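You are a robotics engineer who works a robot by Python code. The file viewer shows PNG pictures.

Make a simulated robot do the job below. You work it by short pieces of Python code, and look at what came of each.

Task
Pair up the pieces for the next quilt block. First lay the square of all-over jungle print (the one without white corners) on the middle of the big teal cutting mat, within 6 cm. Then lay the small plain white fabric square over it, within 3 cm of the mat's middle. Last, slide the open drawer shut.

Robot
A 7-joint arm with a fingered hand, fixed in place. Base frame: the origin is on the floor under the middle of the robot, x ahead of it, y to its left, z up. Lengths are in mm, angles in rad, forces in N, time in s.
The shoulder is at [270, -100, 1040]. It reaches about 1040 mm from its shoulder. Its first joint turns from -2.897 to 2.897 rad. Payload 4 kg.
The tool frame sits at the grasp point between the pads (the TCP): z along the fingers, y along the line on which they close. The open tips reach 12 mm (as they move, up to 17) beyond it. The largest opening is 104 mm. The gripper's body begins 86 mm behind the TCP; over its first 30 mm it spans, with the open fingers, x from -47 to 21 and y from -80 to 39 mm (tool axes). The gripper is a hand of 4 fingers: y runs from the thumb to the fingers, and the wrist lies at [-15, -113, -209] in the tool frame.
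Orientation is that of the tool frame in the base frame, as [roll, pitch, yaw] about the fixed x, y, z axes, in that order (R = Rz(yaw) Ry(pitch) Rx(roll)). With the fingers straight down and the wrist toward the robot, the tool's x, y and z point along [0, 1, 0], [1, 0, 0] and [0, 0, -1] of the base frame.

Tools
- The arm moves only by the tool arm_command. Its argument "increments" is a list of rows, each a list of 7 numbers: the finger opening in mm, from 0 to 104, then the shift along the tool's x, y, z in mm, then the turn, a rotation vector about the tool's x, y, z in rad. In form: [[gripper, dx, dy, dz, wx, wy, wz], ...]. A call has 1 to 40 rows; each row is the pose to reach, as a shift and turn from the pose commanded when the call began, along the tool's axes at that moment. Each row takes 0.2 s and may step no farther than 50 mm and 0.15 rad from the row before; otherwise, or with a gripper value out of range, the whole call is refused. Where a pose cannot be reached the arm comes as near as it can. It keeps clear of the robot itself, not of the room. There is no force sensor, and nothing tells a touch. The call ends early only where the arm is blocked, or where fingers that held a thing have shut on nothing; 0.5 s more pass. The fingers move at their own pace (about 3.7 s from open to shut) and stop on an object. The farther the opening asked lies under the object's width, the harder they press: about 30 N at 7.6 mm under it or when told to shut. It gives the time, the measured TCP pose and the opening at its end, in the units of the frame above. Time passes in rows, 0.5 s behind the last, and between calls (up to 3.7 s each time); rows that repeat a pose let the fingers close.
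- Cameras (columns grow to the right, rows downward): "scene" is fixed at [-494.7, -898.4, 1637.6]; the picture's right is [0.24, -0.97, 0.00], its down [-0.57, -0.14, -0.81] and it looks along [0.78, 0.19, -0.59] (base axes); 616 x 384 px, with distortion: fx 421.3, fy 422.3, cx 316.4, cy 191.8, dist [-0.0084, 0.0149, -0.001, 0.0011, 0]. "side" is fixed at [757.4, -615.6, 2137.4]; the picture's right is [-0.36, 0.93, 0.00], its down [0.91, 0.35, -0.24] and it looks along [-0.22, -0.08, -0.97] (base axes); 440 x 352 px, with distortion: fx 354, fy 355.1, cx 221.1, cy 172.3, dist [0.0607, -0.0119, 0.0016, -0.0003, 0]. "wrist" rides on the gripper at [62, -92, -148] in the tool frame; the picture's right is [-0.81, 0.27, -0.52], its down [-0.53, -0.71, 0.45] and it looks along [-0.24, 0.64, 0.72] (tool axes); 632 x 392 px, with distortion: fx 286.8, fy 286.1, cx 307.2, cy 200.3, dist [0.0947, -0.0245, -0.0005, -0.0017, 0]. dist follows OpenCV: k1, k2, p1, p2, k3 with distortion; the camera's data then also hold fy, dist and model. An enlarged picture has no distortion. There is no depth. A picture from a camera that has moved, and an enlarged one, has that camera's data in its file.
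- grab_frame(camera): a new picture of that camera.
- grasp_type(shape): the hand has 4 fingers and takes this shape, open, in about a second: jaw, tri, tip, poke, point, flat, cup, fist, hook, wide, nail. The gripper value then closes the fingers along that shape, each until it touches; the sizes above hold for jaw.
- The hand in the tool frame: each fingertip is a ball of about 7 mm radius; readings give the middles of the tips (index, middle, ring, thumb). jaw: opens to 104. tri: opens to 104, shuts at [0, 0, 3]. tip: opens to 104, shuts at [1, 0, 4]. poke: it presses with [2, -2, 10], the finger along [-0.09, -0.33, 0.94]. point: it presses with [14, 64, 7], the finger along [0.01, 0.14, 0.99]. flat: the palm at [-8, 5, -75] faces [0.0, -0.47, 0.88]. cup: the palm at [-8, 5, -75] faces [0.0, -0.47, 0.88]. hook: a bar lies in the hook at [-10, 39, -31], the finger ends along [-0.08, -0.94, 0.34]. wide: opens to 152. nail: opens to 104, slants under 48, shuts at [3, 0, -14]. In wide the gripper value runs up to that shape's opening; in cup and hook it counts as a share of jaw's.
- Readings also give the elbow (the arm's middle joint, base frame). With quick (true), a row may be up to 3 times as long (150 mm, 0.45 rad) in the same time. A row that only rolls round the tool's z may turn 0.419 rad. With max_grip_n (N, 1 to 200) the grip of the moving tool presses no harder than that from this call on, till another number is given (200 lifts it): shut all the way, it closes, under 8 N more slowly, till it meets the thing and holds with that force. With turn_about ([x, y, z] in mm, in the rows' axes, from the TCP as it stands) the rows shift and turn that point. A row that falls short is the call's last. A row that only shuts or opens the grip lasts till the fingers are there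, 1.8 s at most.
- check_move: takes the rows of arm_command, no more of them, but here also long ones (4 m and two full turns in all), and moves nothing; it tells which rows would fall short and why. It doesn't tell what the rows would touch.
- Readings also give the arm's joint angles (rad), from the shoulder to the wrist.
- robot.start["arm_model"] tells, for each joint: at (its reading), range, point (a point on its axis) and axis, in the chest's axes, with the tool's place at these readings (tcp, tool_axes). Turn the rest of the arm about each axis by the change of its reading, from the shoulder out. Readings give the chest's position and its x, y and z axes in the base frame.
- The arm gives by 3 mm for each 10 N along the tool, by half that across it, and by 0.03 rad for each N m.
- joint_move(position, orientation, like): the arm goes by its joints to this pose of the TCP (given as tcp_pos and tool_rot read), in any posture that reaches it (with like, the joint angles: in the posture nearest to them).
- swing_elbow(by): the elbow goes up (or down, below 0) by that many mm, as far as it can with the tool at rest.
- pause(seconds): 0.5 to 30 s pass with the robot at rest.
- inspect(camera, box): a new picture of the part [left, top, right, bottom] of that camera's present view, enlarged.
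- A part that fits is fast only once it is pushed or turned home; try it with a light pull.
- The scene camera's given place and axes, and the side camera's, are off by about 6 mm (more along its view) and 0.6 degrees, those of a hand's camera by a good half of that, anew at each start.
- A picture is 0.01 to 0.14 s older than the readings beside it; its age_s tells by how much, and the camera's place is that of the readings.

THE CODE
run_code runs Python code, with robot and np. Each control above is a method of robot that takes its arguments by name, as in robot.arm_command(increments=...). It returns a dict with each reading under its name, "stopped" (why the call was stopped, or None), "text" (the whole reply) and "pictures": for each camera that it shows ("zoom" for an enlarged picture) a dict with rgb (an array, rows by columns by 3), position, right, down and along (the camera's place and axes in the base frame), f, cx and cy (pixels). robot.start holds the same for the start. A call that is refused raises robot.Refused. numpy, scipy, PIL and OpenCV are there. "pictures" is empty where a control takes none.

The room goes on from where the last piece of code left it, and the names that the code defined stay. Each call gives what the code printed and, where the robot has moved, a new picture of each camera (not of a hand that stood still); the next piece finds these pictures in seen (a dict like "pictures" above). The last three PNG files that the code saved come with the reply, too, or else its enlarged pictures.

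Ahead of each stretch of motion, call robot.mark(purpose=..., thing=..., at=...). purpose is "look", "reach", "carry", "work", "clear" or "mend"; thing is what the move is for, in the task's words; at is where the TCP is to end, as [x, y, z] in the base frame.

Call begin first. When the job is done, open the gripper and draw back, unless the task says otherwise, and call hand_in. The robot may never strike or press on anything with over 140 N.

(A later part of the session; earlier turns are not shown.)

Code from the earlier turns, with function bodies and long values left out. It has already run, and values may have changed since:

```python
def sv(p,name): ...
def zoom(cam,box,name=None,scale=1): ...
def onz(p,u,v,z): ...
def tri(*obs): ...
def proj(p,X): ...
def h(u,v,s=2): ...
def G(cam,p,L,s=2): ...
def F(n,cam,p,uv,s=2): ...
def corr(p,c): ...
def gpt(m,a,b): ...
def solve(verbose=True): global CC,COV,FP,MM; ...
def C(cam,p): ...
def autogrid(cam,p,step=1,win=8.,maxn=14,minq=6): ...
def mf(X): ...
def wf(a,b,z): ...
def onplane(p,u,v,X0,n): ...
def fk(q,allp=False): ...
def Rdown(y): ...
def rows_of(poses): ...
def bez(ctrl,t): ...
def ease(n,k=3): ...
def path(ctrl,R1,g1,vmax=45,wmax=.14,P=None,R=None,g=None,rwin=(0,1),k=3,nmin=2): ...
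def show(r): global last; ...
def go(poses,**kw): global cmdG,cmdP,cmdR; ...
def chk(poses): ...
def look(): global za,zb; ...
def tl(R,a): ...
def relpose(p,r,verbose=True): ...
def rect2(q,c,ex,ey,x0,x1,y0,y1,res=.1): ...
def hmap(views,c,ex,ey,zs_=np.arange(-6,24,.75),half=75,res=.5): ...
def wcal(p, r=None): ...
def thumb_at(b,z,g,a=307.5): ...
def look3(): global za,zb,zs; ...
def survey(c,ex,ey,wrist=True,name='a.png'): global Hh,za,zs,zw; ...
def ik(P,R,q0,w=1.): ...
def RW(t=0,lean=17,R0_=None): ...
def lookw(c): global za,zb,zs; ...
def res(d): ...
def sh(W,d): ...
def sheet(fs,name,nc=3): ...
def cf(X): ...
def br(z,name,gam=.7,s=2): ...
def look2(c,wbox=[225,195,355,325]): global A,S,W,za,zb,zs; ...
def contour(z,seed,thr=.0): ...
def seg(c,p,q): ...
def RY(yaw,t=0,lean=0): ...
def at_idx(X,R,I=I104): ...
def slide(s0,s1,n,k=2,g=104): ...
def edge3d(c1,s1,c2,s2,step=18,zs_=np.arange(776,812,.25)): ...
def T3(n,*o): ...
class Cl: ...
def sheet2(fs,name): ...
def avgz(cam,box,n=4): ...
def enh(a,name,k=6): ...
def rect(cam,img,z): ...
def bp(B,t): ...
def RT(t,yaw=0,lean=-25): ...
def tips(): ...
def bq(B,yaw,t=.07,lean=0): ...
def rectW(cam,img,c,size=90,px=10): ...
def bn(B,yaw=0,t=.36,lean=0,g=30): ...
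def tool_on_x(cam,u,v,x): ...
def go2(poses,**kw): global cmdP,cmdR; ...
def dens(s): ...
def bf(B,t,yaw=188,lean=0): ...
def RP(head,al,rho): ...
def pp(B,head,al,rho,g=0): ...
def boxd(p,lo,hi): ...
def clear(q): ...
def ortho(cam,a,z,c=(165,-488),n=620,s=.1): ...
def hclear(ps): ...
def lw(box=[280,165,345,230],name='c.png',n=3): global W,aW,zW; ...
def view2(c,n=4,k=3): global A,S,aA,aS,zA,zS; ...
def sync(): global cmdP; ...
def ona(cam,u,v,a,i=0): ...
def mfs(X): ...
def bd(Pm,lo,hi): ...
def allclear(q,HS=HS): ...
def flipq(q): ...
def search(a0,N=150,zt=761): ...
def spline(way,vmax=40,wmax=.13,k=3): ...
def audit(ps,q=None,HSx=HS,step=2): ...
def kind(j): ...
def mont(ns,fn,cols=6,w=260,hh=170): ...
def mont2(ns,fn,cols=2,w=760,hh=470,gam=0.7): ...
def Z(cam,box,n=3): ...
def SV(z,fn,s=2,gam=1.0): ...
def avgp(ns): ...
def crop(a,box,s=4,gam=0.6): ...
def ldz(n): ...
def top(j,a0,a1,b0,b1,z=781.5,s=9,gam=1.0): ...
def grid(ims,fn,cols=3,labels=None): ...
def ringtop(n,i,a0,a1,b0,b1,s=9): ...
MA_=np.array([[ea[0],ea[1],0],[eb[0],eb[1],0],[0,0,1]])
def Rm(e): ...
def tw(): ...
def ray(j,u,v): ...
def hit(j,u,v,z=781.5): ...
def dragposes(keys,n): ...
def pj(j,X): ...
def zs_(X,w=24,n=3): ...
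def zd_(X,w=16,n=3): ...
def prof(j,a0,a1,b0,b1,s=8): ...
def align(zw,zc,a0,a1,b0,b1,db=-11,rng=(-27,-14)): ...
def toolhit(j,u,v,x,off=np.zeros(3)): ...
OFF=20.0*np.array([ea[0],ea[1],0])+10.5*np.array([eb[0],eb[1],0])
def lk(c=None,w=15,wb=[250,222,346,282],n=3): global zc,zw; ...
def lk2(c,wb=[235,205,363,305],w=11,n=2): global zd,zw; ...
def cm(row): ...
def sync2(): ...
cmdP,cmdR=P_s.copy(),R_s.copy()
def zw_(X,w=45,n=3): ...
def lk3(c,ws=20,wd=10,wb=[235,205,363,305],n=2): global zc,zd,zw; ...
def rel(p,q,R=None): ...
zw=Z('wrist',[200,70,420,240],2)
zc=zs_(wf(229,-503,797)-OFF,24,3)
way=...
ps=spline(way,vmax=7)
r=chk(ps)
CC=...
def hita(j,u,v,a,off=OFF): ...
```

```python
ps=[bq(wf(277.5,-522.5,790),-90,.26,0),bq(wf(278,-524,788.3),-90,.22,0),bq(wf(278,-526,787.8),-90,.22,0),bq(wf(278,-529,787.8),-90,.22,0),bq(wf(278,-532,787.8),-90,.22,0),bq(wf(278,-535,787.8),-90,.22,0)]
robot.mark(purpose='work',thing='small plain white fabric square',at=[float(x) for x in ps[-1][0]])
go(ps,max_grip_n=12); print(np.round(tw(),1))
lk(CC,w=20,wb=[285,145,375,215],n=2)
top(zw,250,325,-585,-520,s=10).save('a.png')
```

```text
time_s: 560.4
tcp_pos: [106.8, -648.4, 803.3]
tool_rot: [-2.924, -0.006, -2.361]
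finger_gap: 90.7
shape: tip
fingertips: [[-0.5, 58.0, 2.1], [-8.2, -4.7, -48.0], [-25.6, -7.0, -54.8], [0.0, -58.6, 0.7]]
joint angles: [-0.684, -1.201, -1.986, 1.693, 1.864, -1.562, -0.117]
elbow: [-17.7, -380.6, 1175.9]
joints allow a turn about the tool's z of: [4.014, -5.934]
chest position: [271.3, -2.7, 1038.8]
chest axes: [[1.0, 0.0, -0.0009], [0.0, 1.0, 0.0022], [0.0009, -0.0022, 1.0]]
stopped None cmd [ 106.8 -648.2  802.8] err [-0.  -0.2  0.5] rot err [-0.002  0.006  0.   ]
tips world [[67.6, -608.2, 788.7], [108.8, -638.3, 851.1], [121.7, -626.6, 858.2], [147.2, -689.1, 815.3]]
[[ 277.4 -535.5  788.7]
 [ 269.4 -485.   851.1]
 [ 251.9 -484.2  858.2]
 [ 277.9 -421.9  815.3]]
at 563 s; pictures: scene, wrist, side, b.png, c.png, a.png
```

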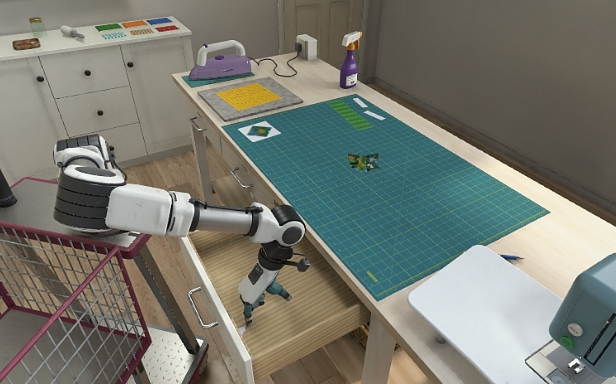

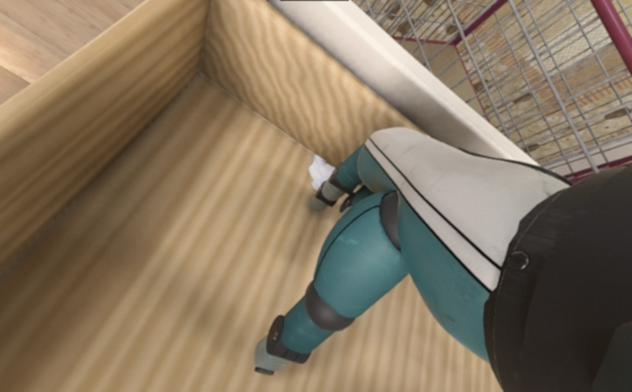

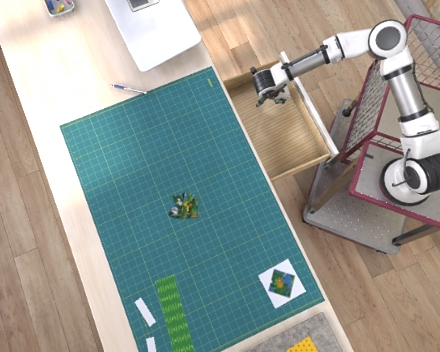

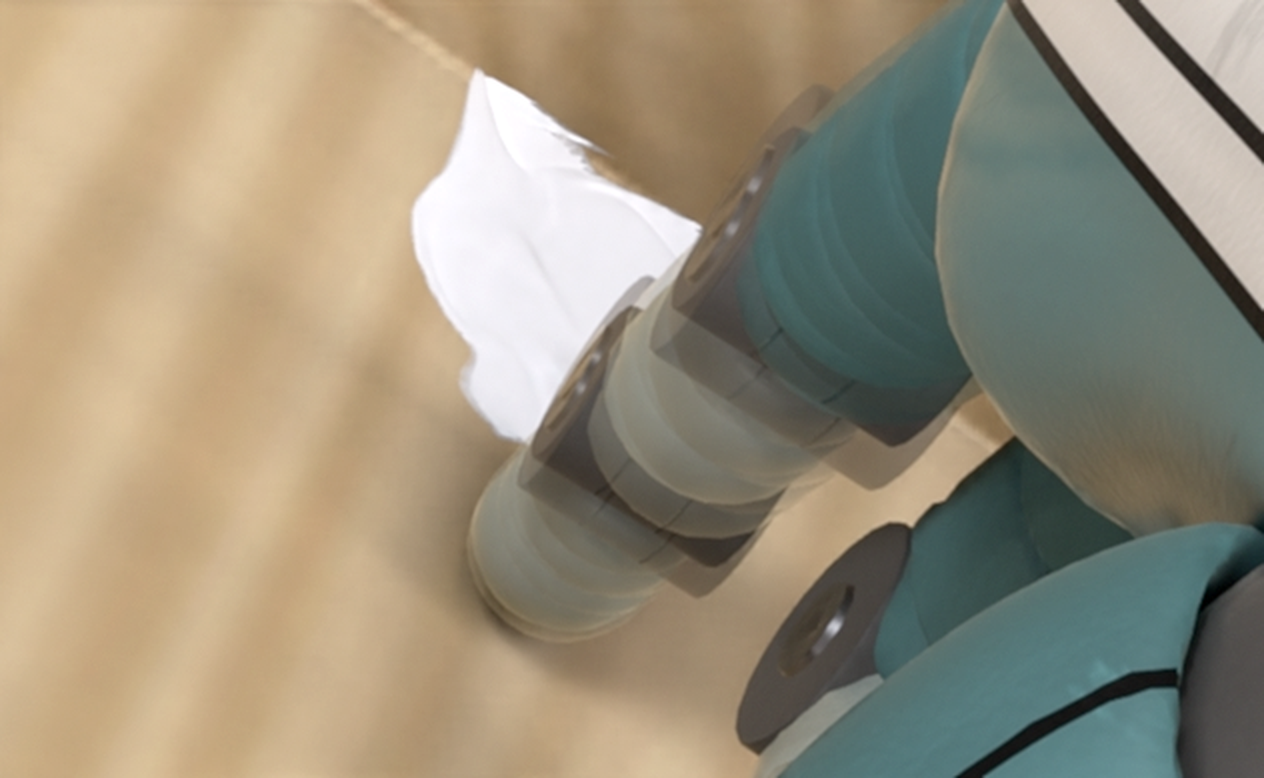

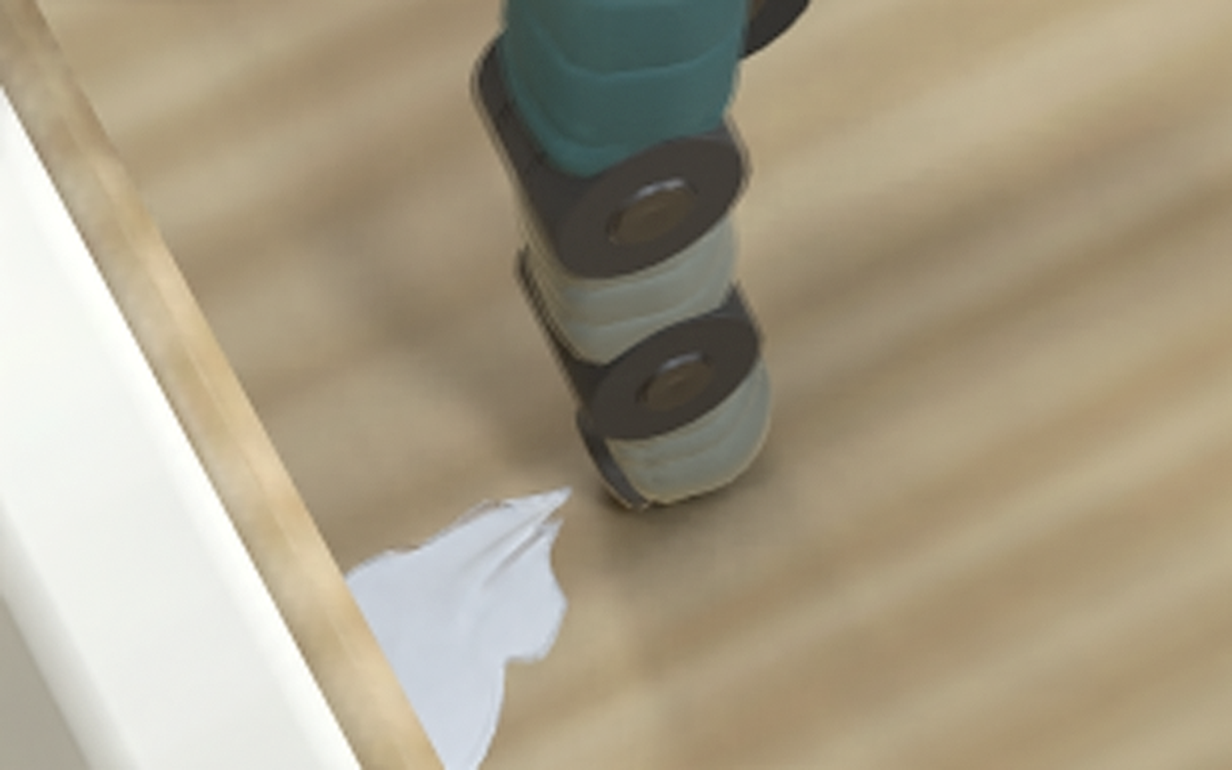

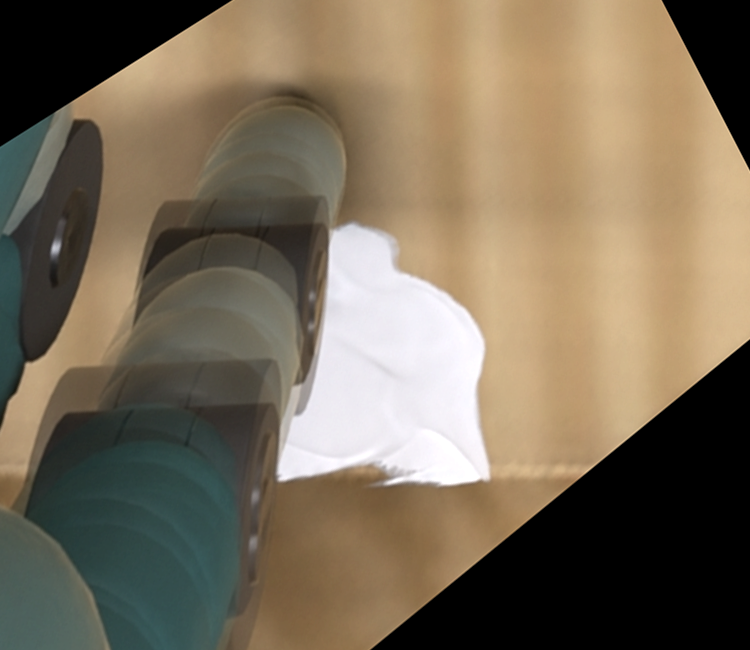

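```python
go([bq(wf(278,-535,788.6),-90,.22,0),bq(wf(278,-535,789.2),-90,.22,0)],max_grip_n=12); print(np.round(tw(),1))
```

```text
time_s: 565.9
tcp_pos: [106.9, -648.1, 803.8]
tool_rot: [-2.929, -0.001, -2.357]
finger_gap: 90.8
shape: tip
fingertips: [[0.1, 49.7, 5.0], [-8.2, -4.7, -48.0], [-25.6, -7.0, -54.8], [0.4, -59.7, 0.7]]
joint angles: [-0.688, -1.201, -1.986, 1.689, 1.868, -1.569, -0.122]
elbow: [-16.3, -379.0, 1179.2]
joints allow a turn about the tool's z of: [4.014, -5.934]
chest position: [271.3, -2.7, 1038.8]
chest axes: [[1.0, 0.0, -0.0009], [0.0, 1.0, 0.0022], [0.0009, -0.0022, 1.0]]
stopped None cmd [ 106.8 -648.2  804.2] err [ 0.1  0.1 -0.4] rot err [-0.007  0.    -0.002]
tips world [[73.2, -614.5, 788.4], [108.8, -638.4, 851.7], [121.7, -626.6, 858.8], [148.0, -689.8, 815.7]]
[[ 277.8 -527.   788.4]
 [ 269.4 -485.   851.7]
 [ 252.  -484.2  858.8]
 [ 277.9 -420.9  815.7]]
at 566 s; pictures: scene, wrist, side
```

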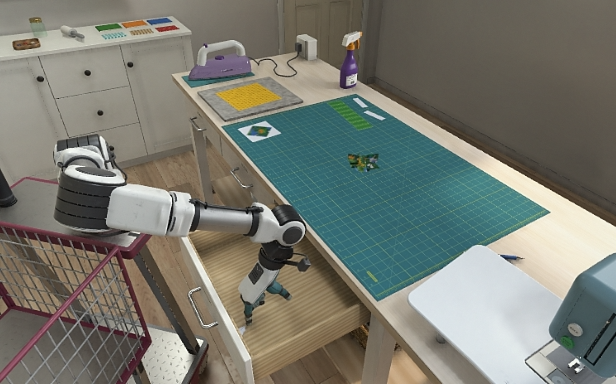

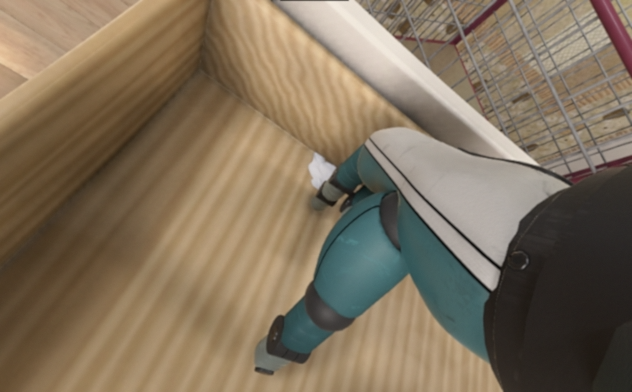

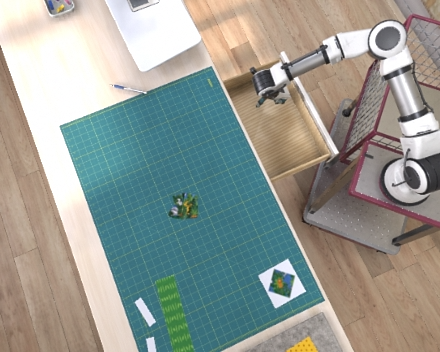

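```python
def lk4():
    robot.grab_frame(camera='wrist')
    lk(CC,w=20,wb=[285,145,375,215],n=2)
    top(zw,250,325,-585,-520,s=10).save('a.png')
lk4()
```

```text
at 571 s; pictures: b.png, c.png, a.png
```

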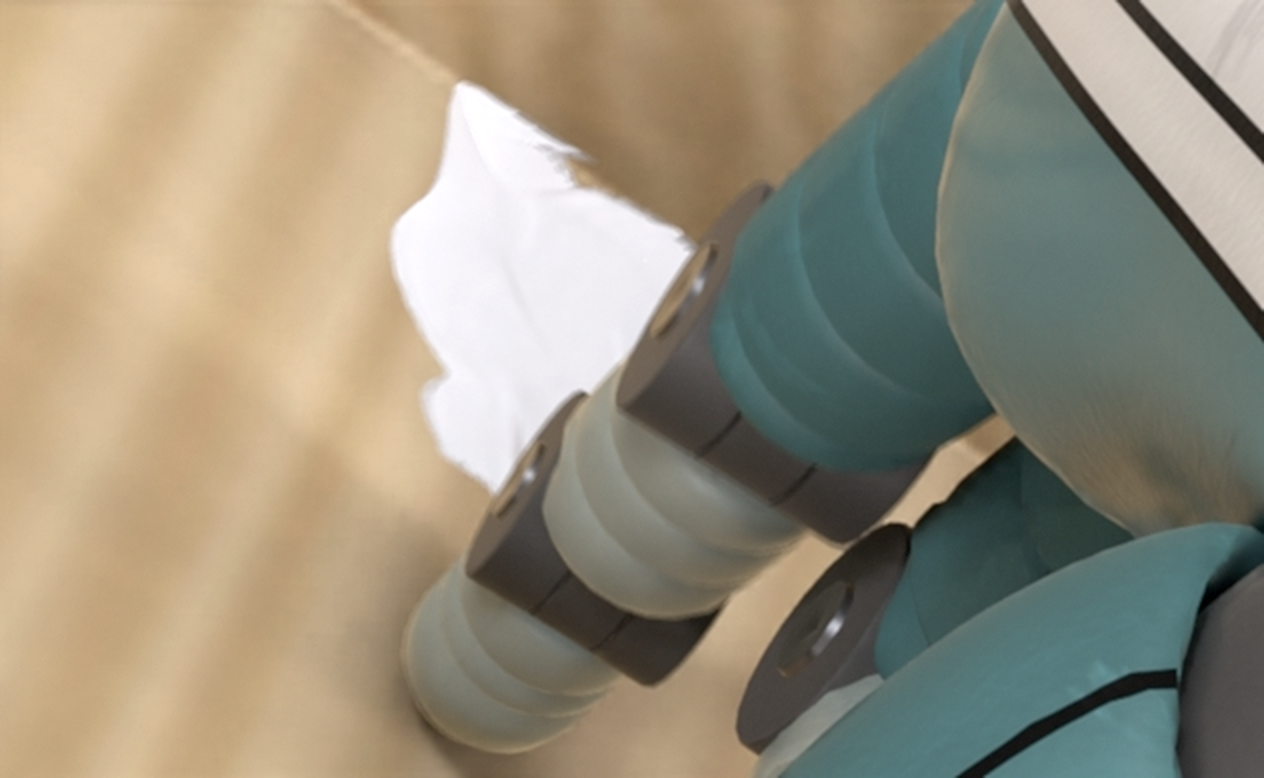

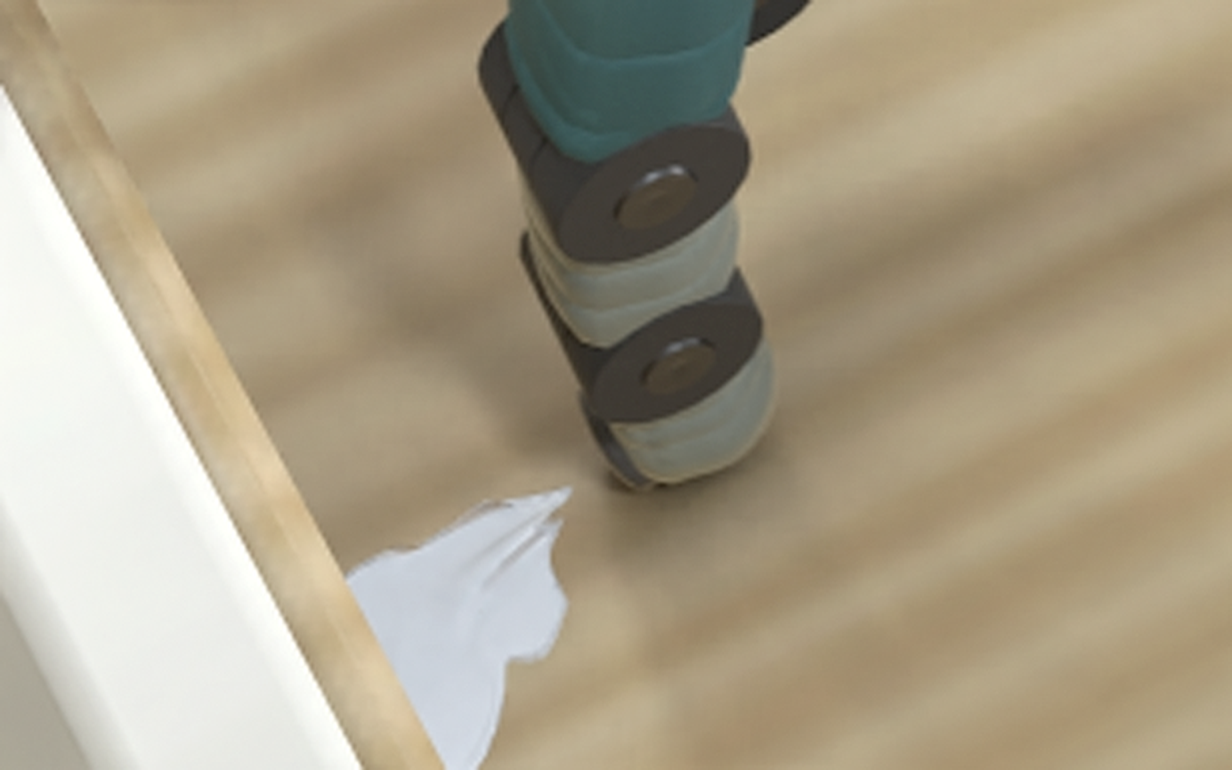

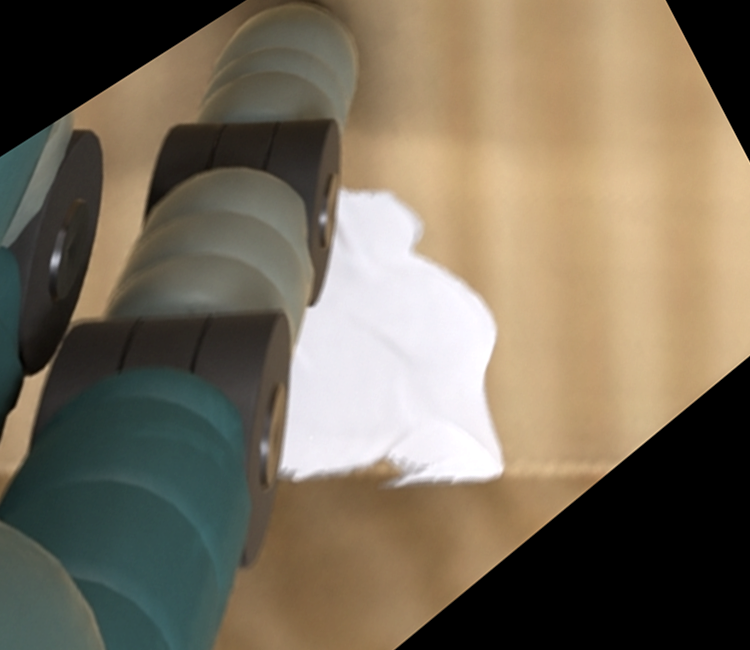

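```python
go([bq(wf(278,-529,790),-90,.2,0),bq(wf(278,-523,792),-90,.18,0)],max_grip_n=1); print(np.round(tw(),1))
```

```text
time_s: 573.5
tcp_pos: [114.2, -657.4, 805.1]
tool_rot: [-2.96, 0.002, -2.36]
finger_gap: 97.6
shape: tip
fingertips: [[0.1, 57.9, 1.7], [-8.2, -4.7, -48.0], [-25.6, -7.0, -54.8], [0.4, -59.7, 0.7]]
joint angles: [-0.735, -1.208, -1.997, 1.644, 1.878, -1.606, -0.12]
elbow: [-4.1, -395.7, 1173.8]
joints allow a turn about the tool's z of: [3.84, -5.934]
chest position: [271.3, -2.8, 1038.8]
chest axes: [[1.0, -0.0001, -0.0009], [0.0001, 1.0, 0.0023], [0.0009, -0.0023, 1.0]]
stopped None cmd [ 115.7 -657.1  804.8] err [-1.5 -0.3  0.3] rot err [ 0.002 -0.002  0.001]
tips world [[74.2, -617.3, 793.0], [117.1, -648.8, 853.2], [130.2, -637.3, 860.3], [155.4, -699.5, 815.2]]
[[ 279.  -524.3  793. ]
 [ 270.9 -471.7  853.2]
 [ 253.5 -470.7  860.3]
 [ 279.4 -408.8  815.2]]
at 574 s; pictures: scene, wrist, side
```

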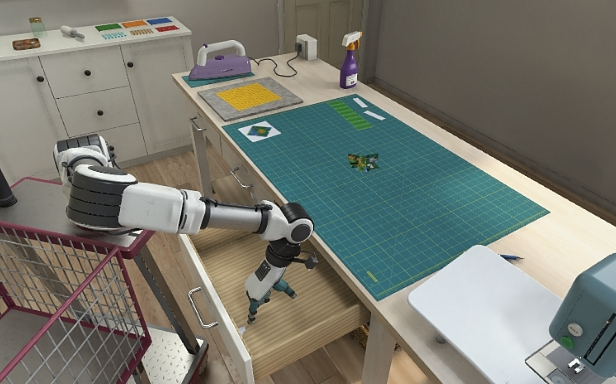

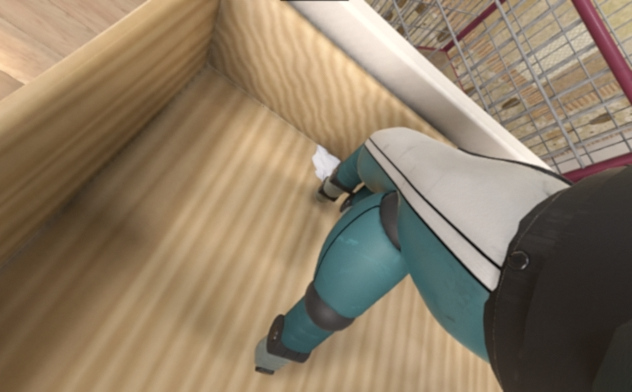

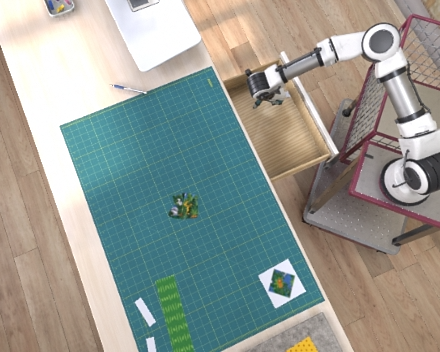

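```python
K=[(-524,790.3,.18),(-526,789.1,.18),(-529,789.0,.18),(-532.5,789.0,.18),(-535,789.3,.17),(-536.5,791.5,.15),(-537.5,794.5,.12),(-539,798,.09)]
ps=[bq(wf(278,b_,z_),-90,t_,0) for b_,z_,t_ in K]
go(ps,max_grip_n=1); print(np.round(tw(),1))
z1=zs_(CC-OFF-[0,0,6],20,1); z2=Z('wrist',[285,145,375,215],1); z3=zs_(CC-OFF-[0,0,6],20,2)
SV(z1,'a.png',2,.8);SV(z2,'b.png',2,.8);SV(z3,'c.png',2,.8)
```

```text
time_s: 577.8
tcp_pos: [104.3, -648.1, 805.4]
tool_rot: [-3.049, -0.002, -2.361]
finger_gap: 96.6
shape: tip
fingertips: [[0.2, 56.7, 2.7], [-8.2, -4.7, -48.0], [-25.6, -7.0, -54.8], [0.4, -59.1, 0.9]]
joint angles: [-0.759, -1.199, -2.032, 1.634, 1.88, -1.667, -0.122]
elbow: [3.6, -402.4, 1175.1]
joints allow a turn about the tool's z of: [3.84, -5.934]
chest position: [271.3, -2.9, 1038.8]
chest axes: [[1.0, 0.0, -0.0009], [0.0, 1.0, 0.0023], [0.0009, -0.0023, 1.0]]
stopped None cmd [ 105.  -646.4  805.7] err [-0.7 -1.7 -0.3] rot err [0.003 0.002 0.002]
tips world [[64.6, -608.3, 797.5], [110.4, -642.4, 853.6], [123.9, -631.4, 860.6], [145.5, -690.2, 810.0]]
[[ 279.6 -537.5  797.5]
 [ 271.1 -481.   853.6]
 [ 253.7 -479.3  860.6]
 [ 279.9 -422.3  810. ]]
at 580 s; pictures: scene, wrist, side, a.png, b.png, c.png
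```

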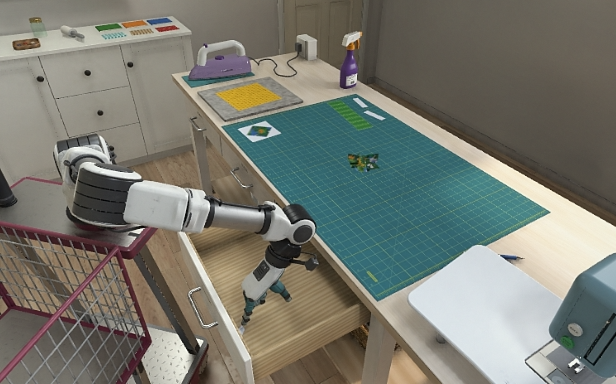

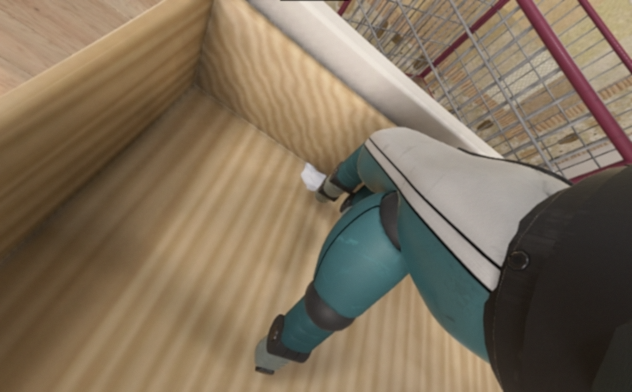

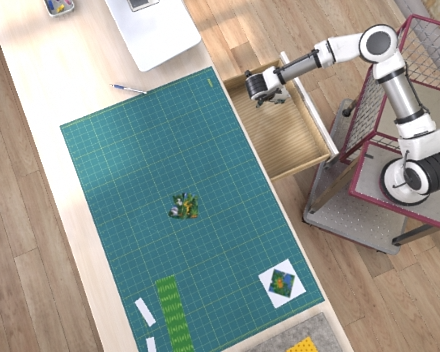

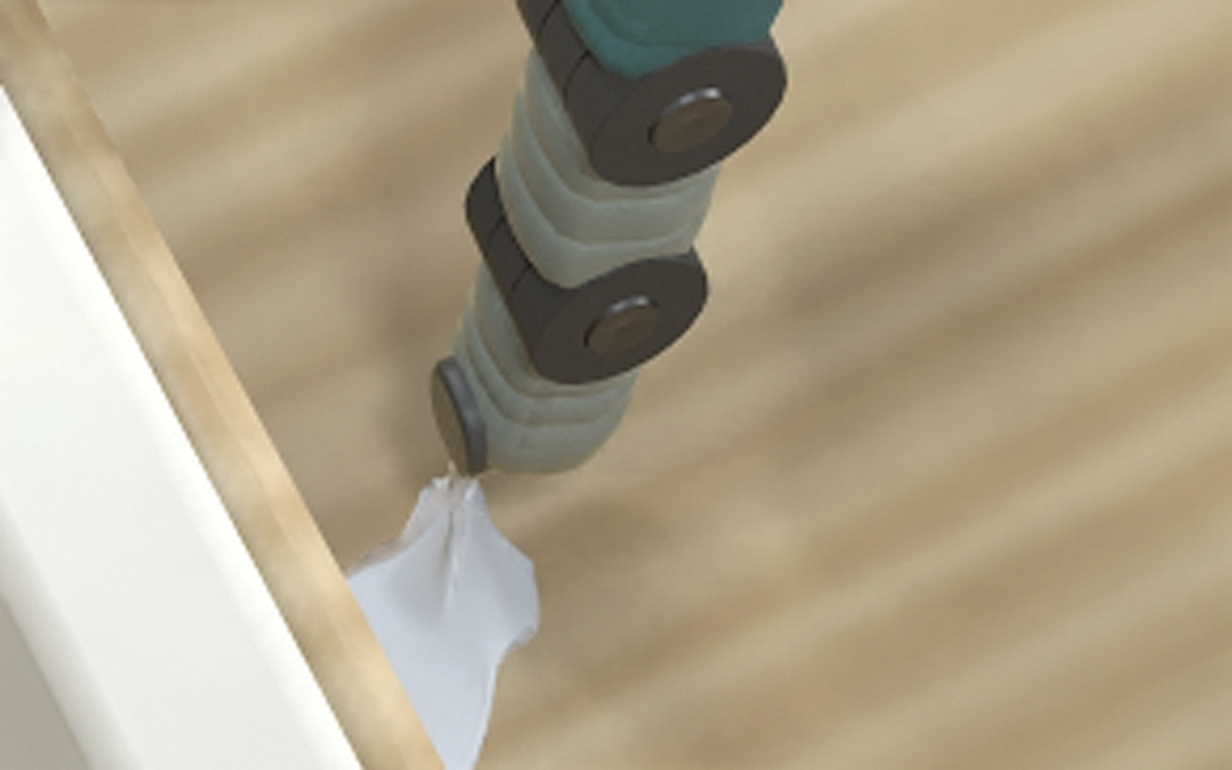

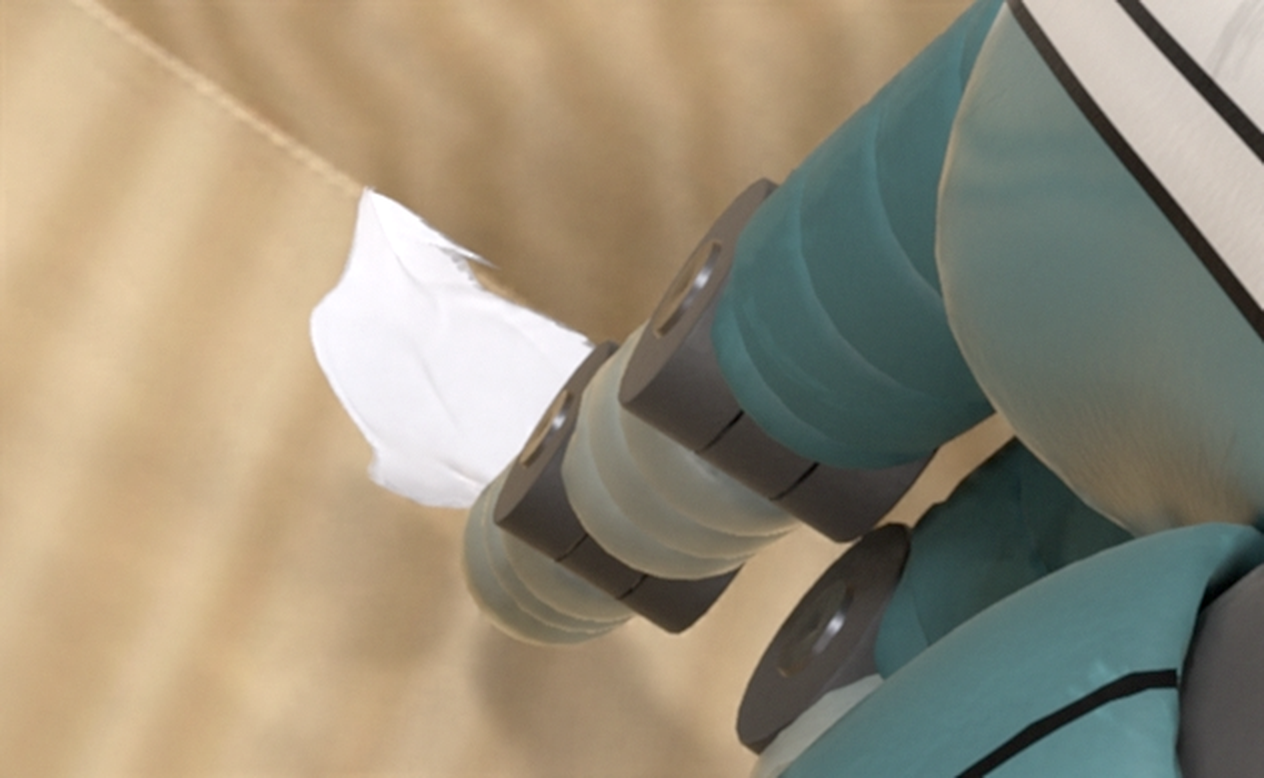

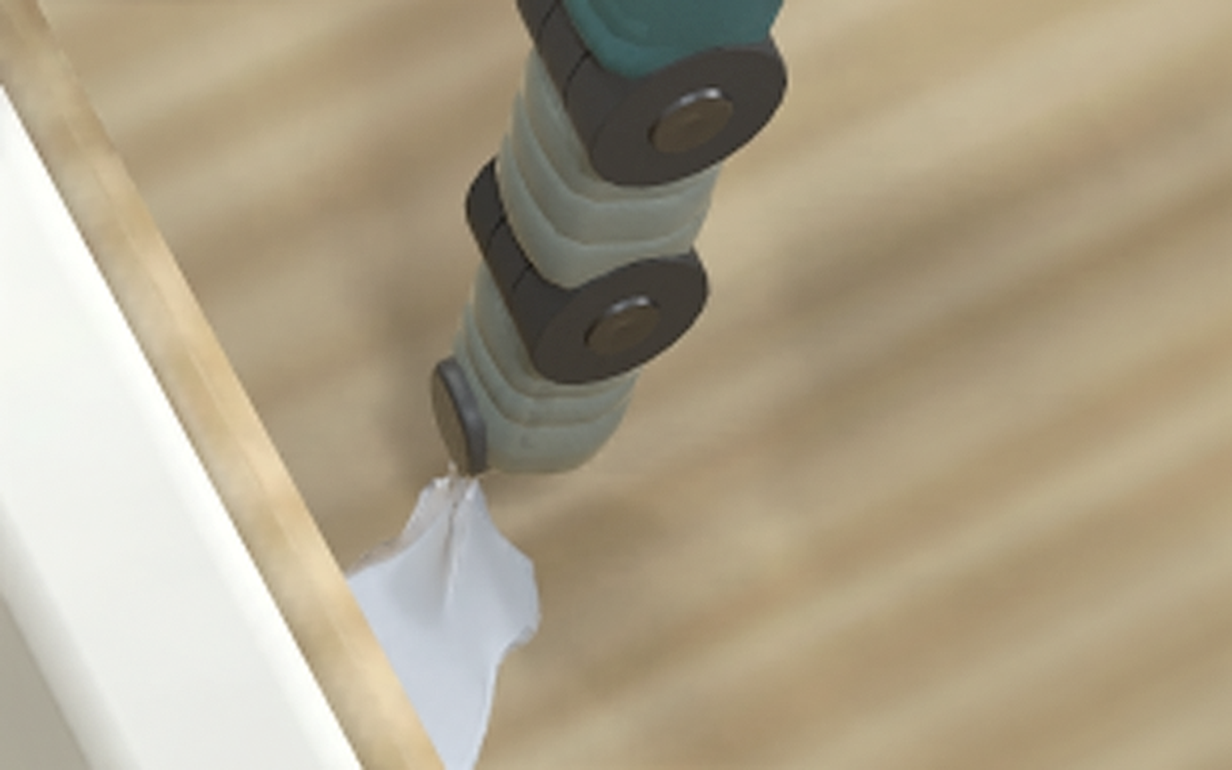

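```python
zd=zd_(wf(280,-548,786),10,3);SV(zd,'b.png',2,.8)
zw=Z('wrist',[290,155,354,205],3); zc=zs_(wf(281,-549,786)-OFF,11,5);SV(zc,'c.png',2,1.1)
grid([top(zw,255,310,-575,-528,s=13),top(zc,255-20,310-20,-575-13.5,-528-13.5,s=13)],'a.png',cols=2)
print(mf(zw['position']))
```

```text
[ 339.9 -402.2  961.5]
at 587 s; pictures: b.png, c.png, a.png
```

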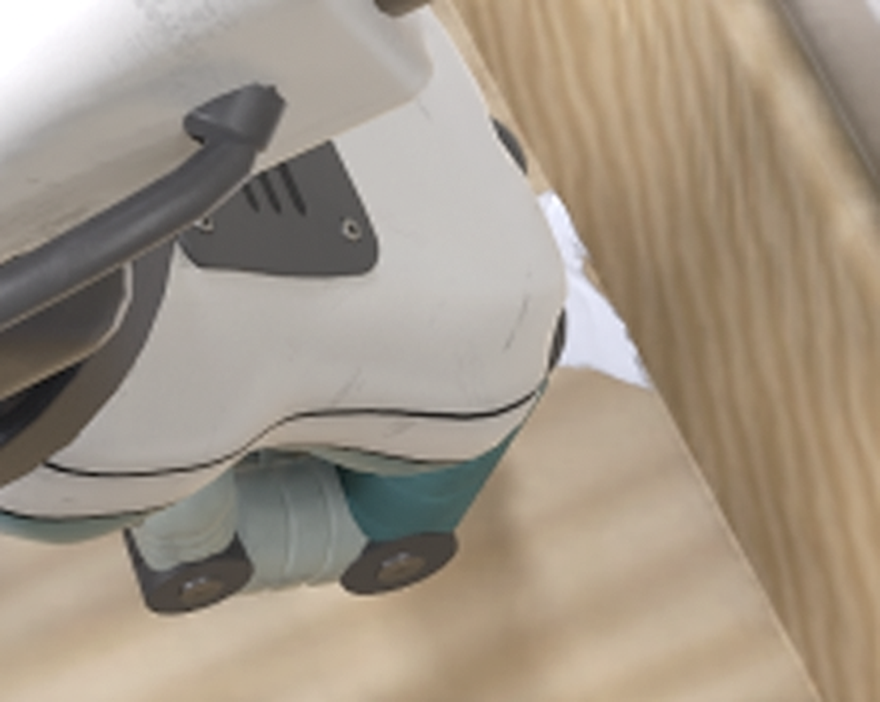

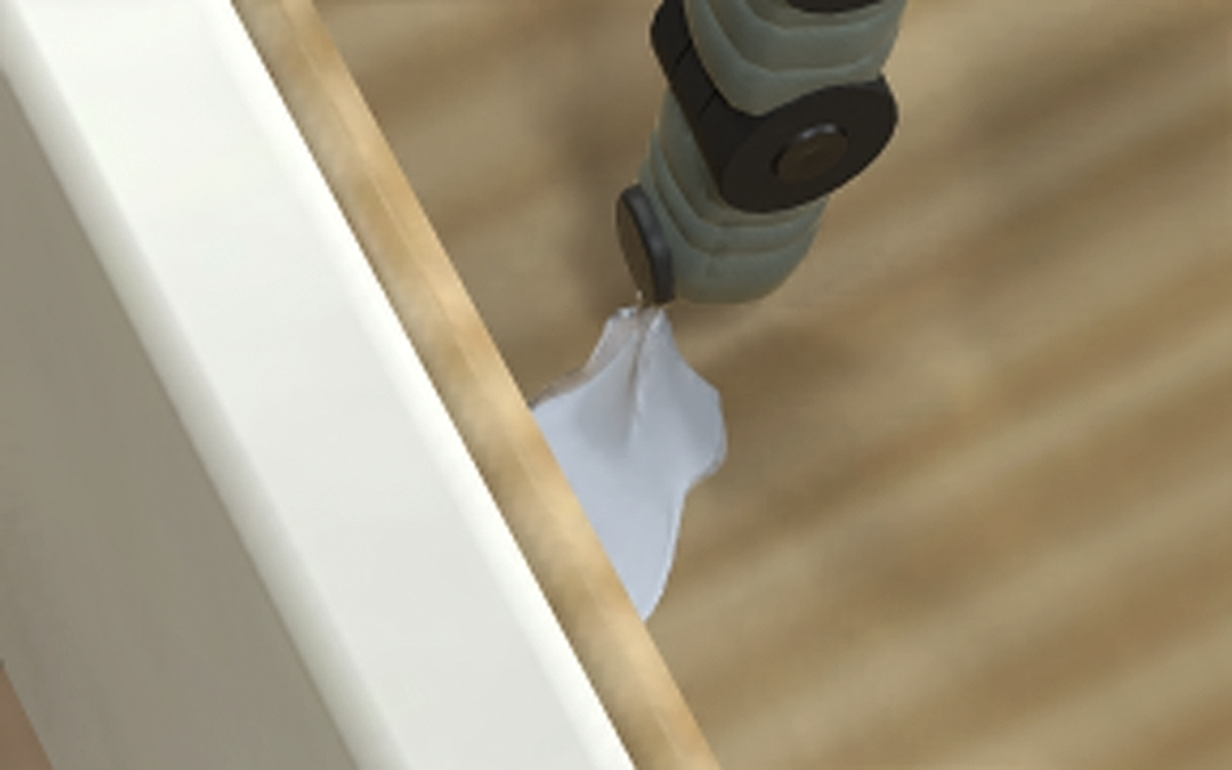

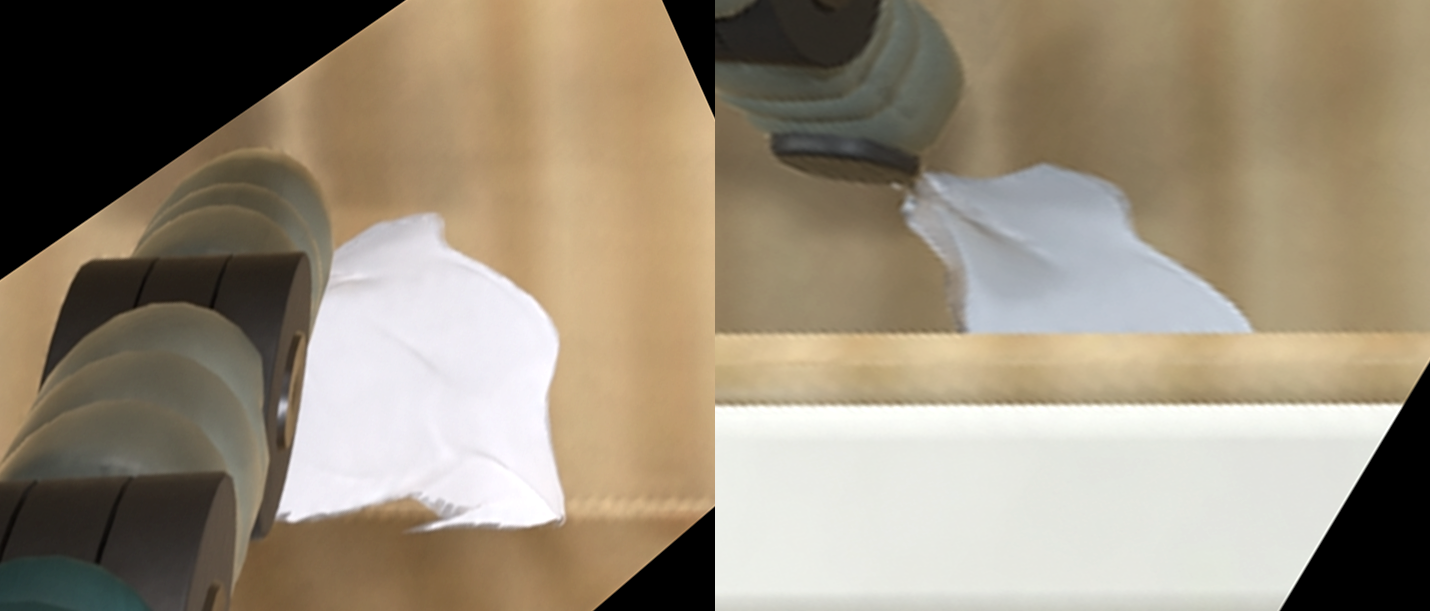

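```python
K=[(-541,797.5,.08),(-543.5,798,.07),(-545,800,.06),(-546.5,802.5,.05)]
ps=[bq(wf(277.5,b_,z_),-90,t_,0) for b_,z_,t_ in K]
go(ps,max_grip_n=1); print(np.round(tw(),1))
def lk5():
    global zw,zc,zd
    zc=zs_(wf(281,-549,790)-OFF,11,3);SV(zc,'c.png',2,1.1)
    zw=Z('wrist',[285,160,349,210],2); zd=zd_(wf(280,-548,786),10,2);SV(zd,'b.png',2,.8)
    grid([top(zw,255,310,-580,-533,s=13),top(zc,255-20,310-20,-580-13.5,-533-13.5,s=13)],'a.png',cols=2)
lk5()
```

```text
time_s: 590.2
tcp_pos: [99.5, -641.1, 807.7]
tool_rot: [-3.091, 0.001, -2.359]
finger_gap: 96.6
shape: tip
fingertips: [[0.2, 56.7, 2.7], [-8.2, -4.7, -48.0], [-25.6, -7.0, -54.8], [0.4, -59.1, 0.9]]
joint angles: [-0.768, -1.194, -2.046, 1.63, 1.881, -1.696, -0.127]
elbow: [3.8, -404.1, 1179.2]
joints allow a turn about the tool's z of: [3.665, -5.934]
chest position: [271.3, -2.9, 1038.8]
chest axes: [[1.0, 0.0, -0.0009], [0.0, 1.0, 0.0024], [0.0009, -0.0024, 1.0]]
stopped None cmd [ 100.3 -640.9  807.9] err [-0.8 -0.2 -0.2] rot err [ 0.001 -0.001 -0.   ]
tips world [[59.5, -601.2, 802.1], [106.9, -637.0, 855.9], [120.6, -626.1, 862.8], [140.9, -683.3, 809.8]]
[[ 278.1 -546.1  802.1]
 [ 269.8 -487.3  855.9]
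 [ 252.4 -485.4  862.8]
 [ 278.3 -430.5  809.8]]
at 594 s; pictures: scene, wrist, side, c.png, b.png, a.png
```

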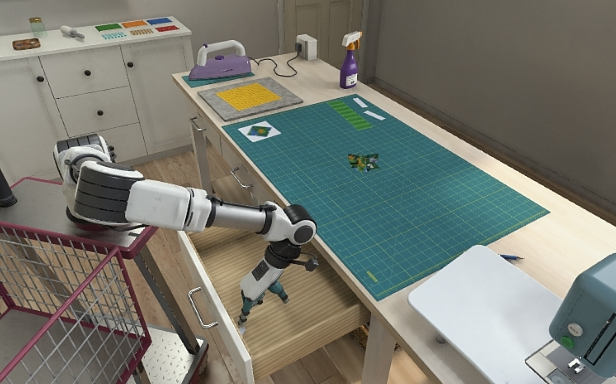

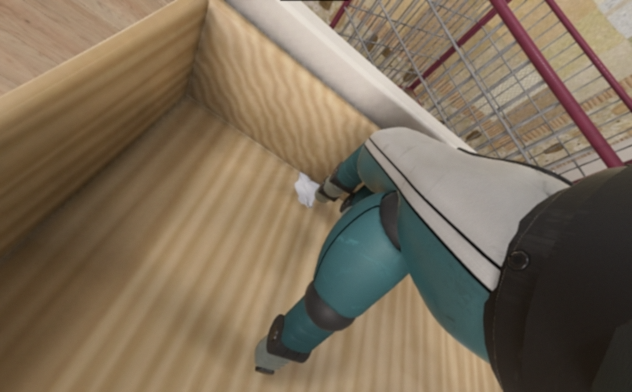

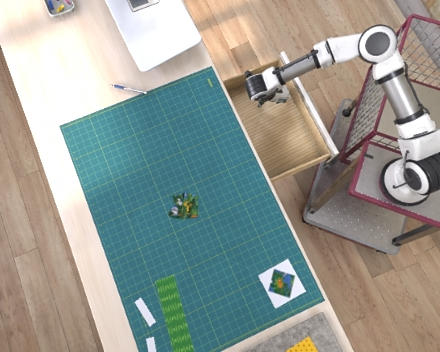

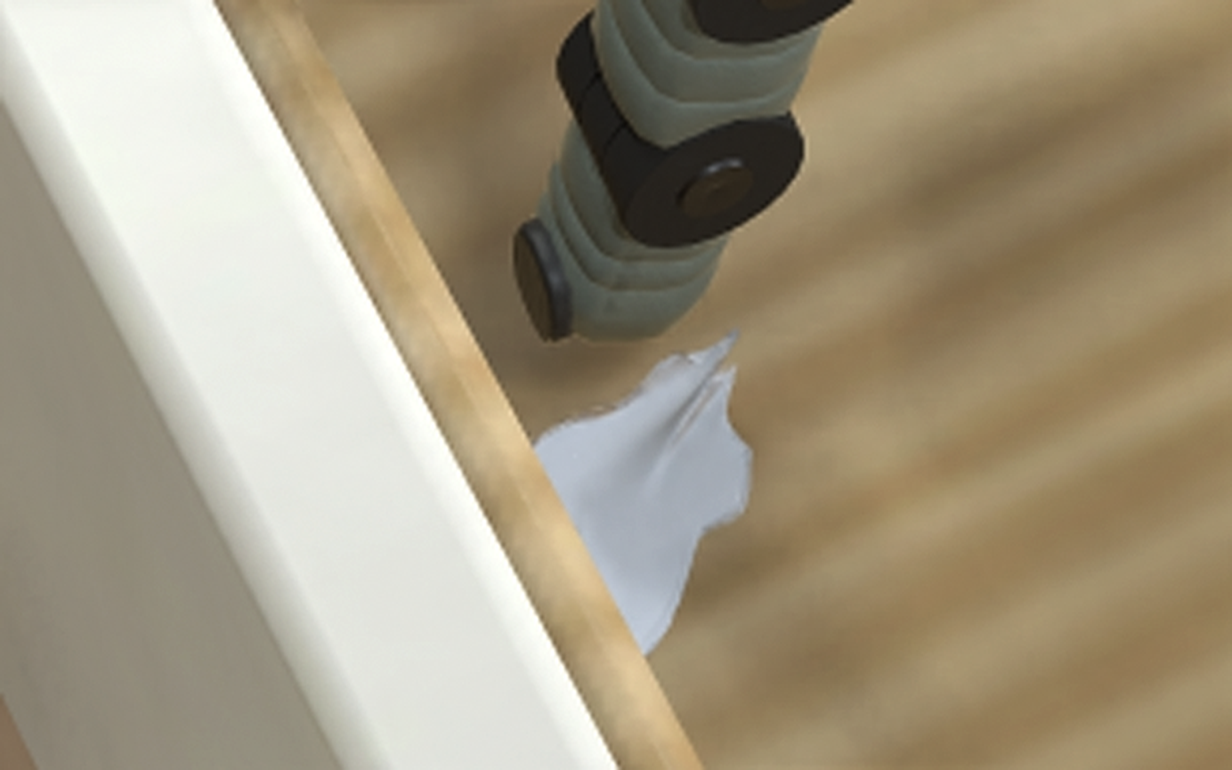

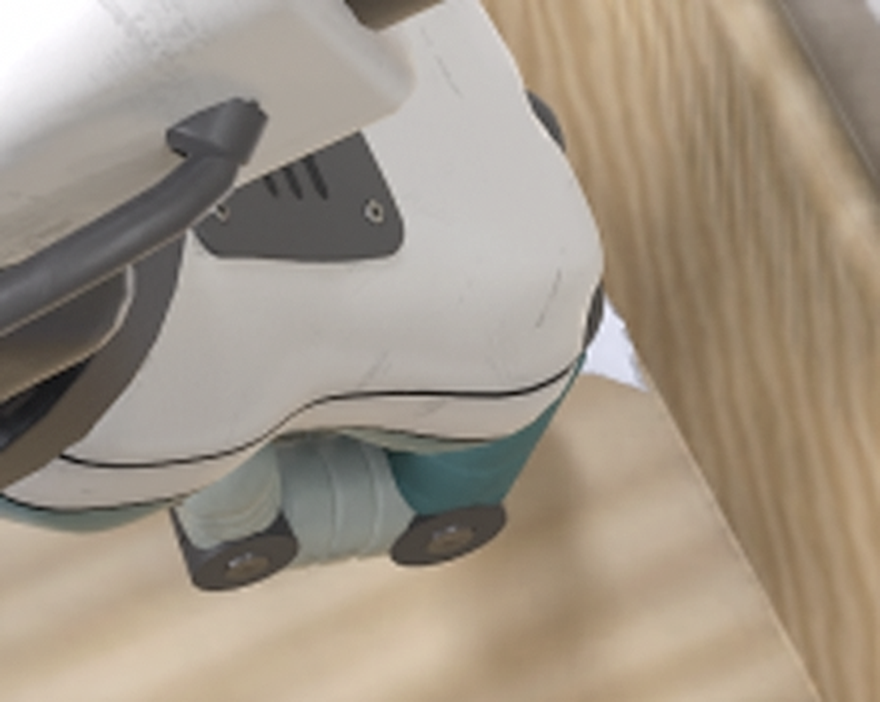

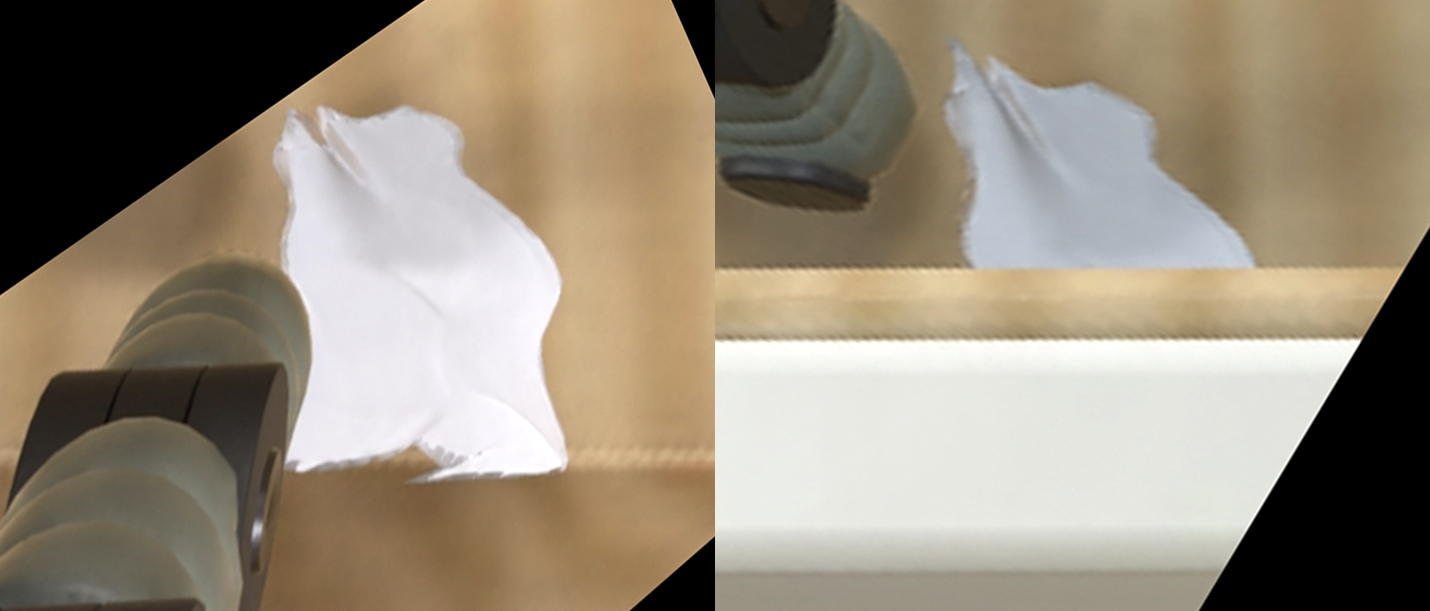

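```python
K=[(-538,802,.08),(-529,799,.12),(-525,794,.15),(-525.5,790.3,.16),(-528,789.3,.16),(-531.5,789.2,.16),(-534.5,789.3,.15),(-537.5,791,.13),(-540.5,793,.11),(-543.5,794.5,.09)]
ps=[bq(wf(278,b_,z_),-90,t_,0) for b_,z_,t_ in K]
robot.mark(purpose='work',thing='small plain white fabric square',at=[float(x) for x in ps[-1][0]])
go(ps,max_grip_n=1); print(np.round(tw(),1))
lk5()
```

```text
time_s: 597.1
tcp_pos: [100.3, -643.0, 801.5]
tool_rot: [-3.05, -0.003, -2.358]
finger_gap: 96.6
shape: tip
fingertips: [[0.2, 56.7, 2.7], [-8.2, -4.7, -48.0], [-25.6, -7.0, -54.8], [0.4, -59.1, 0.9]]
joint angles: [-0.75, -1.203, -2.035, 1.644, 1.869, -1.66, -0.119]
elbow: [1.4, -403.0, 1174.2]
joints allow a turn about the tool's z of: [3.84, -5.934]
chest position: [271.3, -2.9, 1038.8]
chest axes: [[1.0, 0.0, -0.0009], [0.0, 1.0, 0.0024], [0.0009, -0.0024, 1.0]]
stopped None cmd [ 101.9 -643.2  802.2] err [-1.6  0.2 -0.7] rot err [ 0.002  0.003 -0.002]
tips world [[60.5, -603.3, 793.6], [106.4, -637.3, 849.7], [119.9, -626.2, 856.6], [141.6, -685.0, 806.0]]
[[ 279.  -543.9  793.6]
 [ 270.3 -487.4  849.7]
 [ 252.9 -485.8  856.6]
 [ 279.  -428.8  806. ]]
at 601 s; pictures: scene, wrist, side, c.png, b.png, a.png
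```

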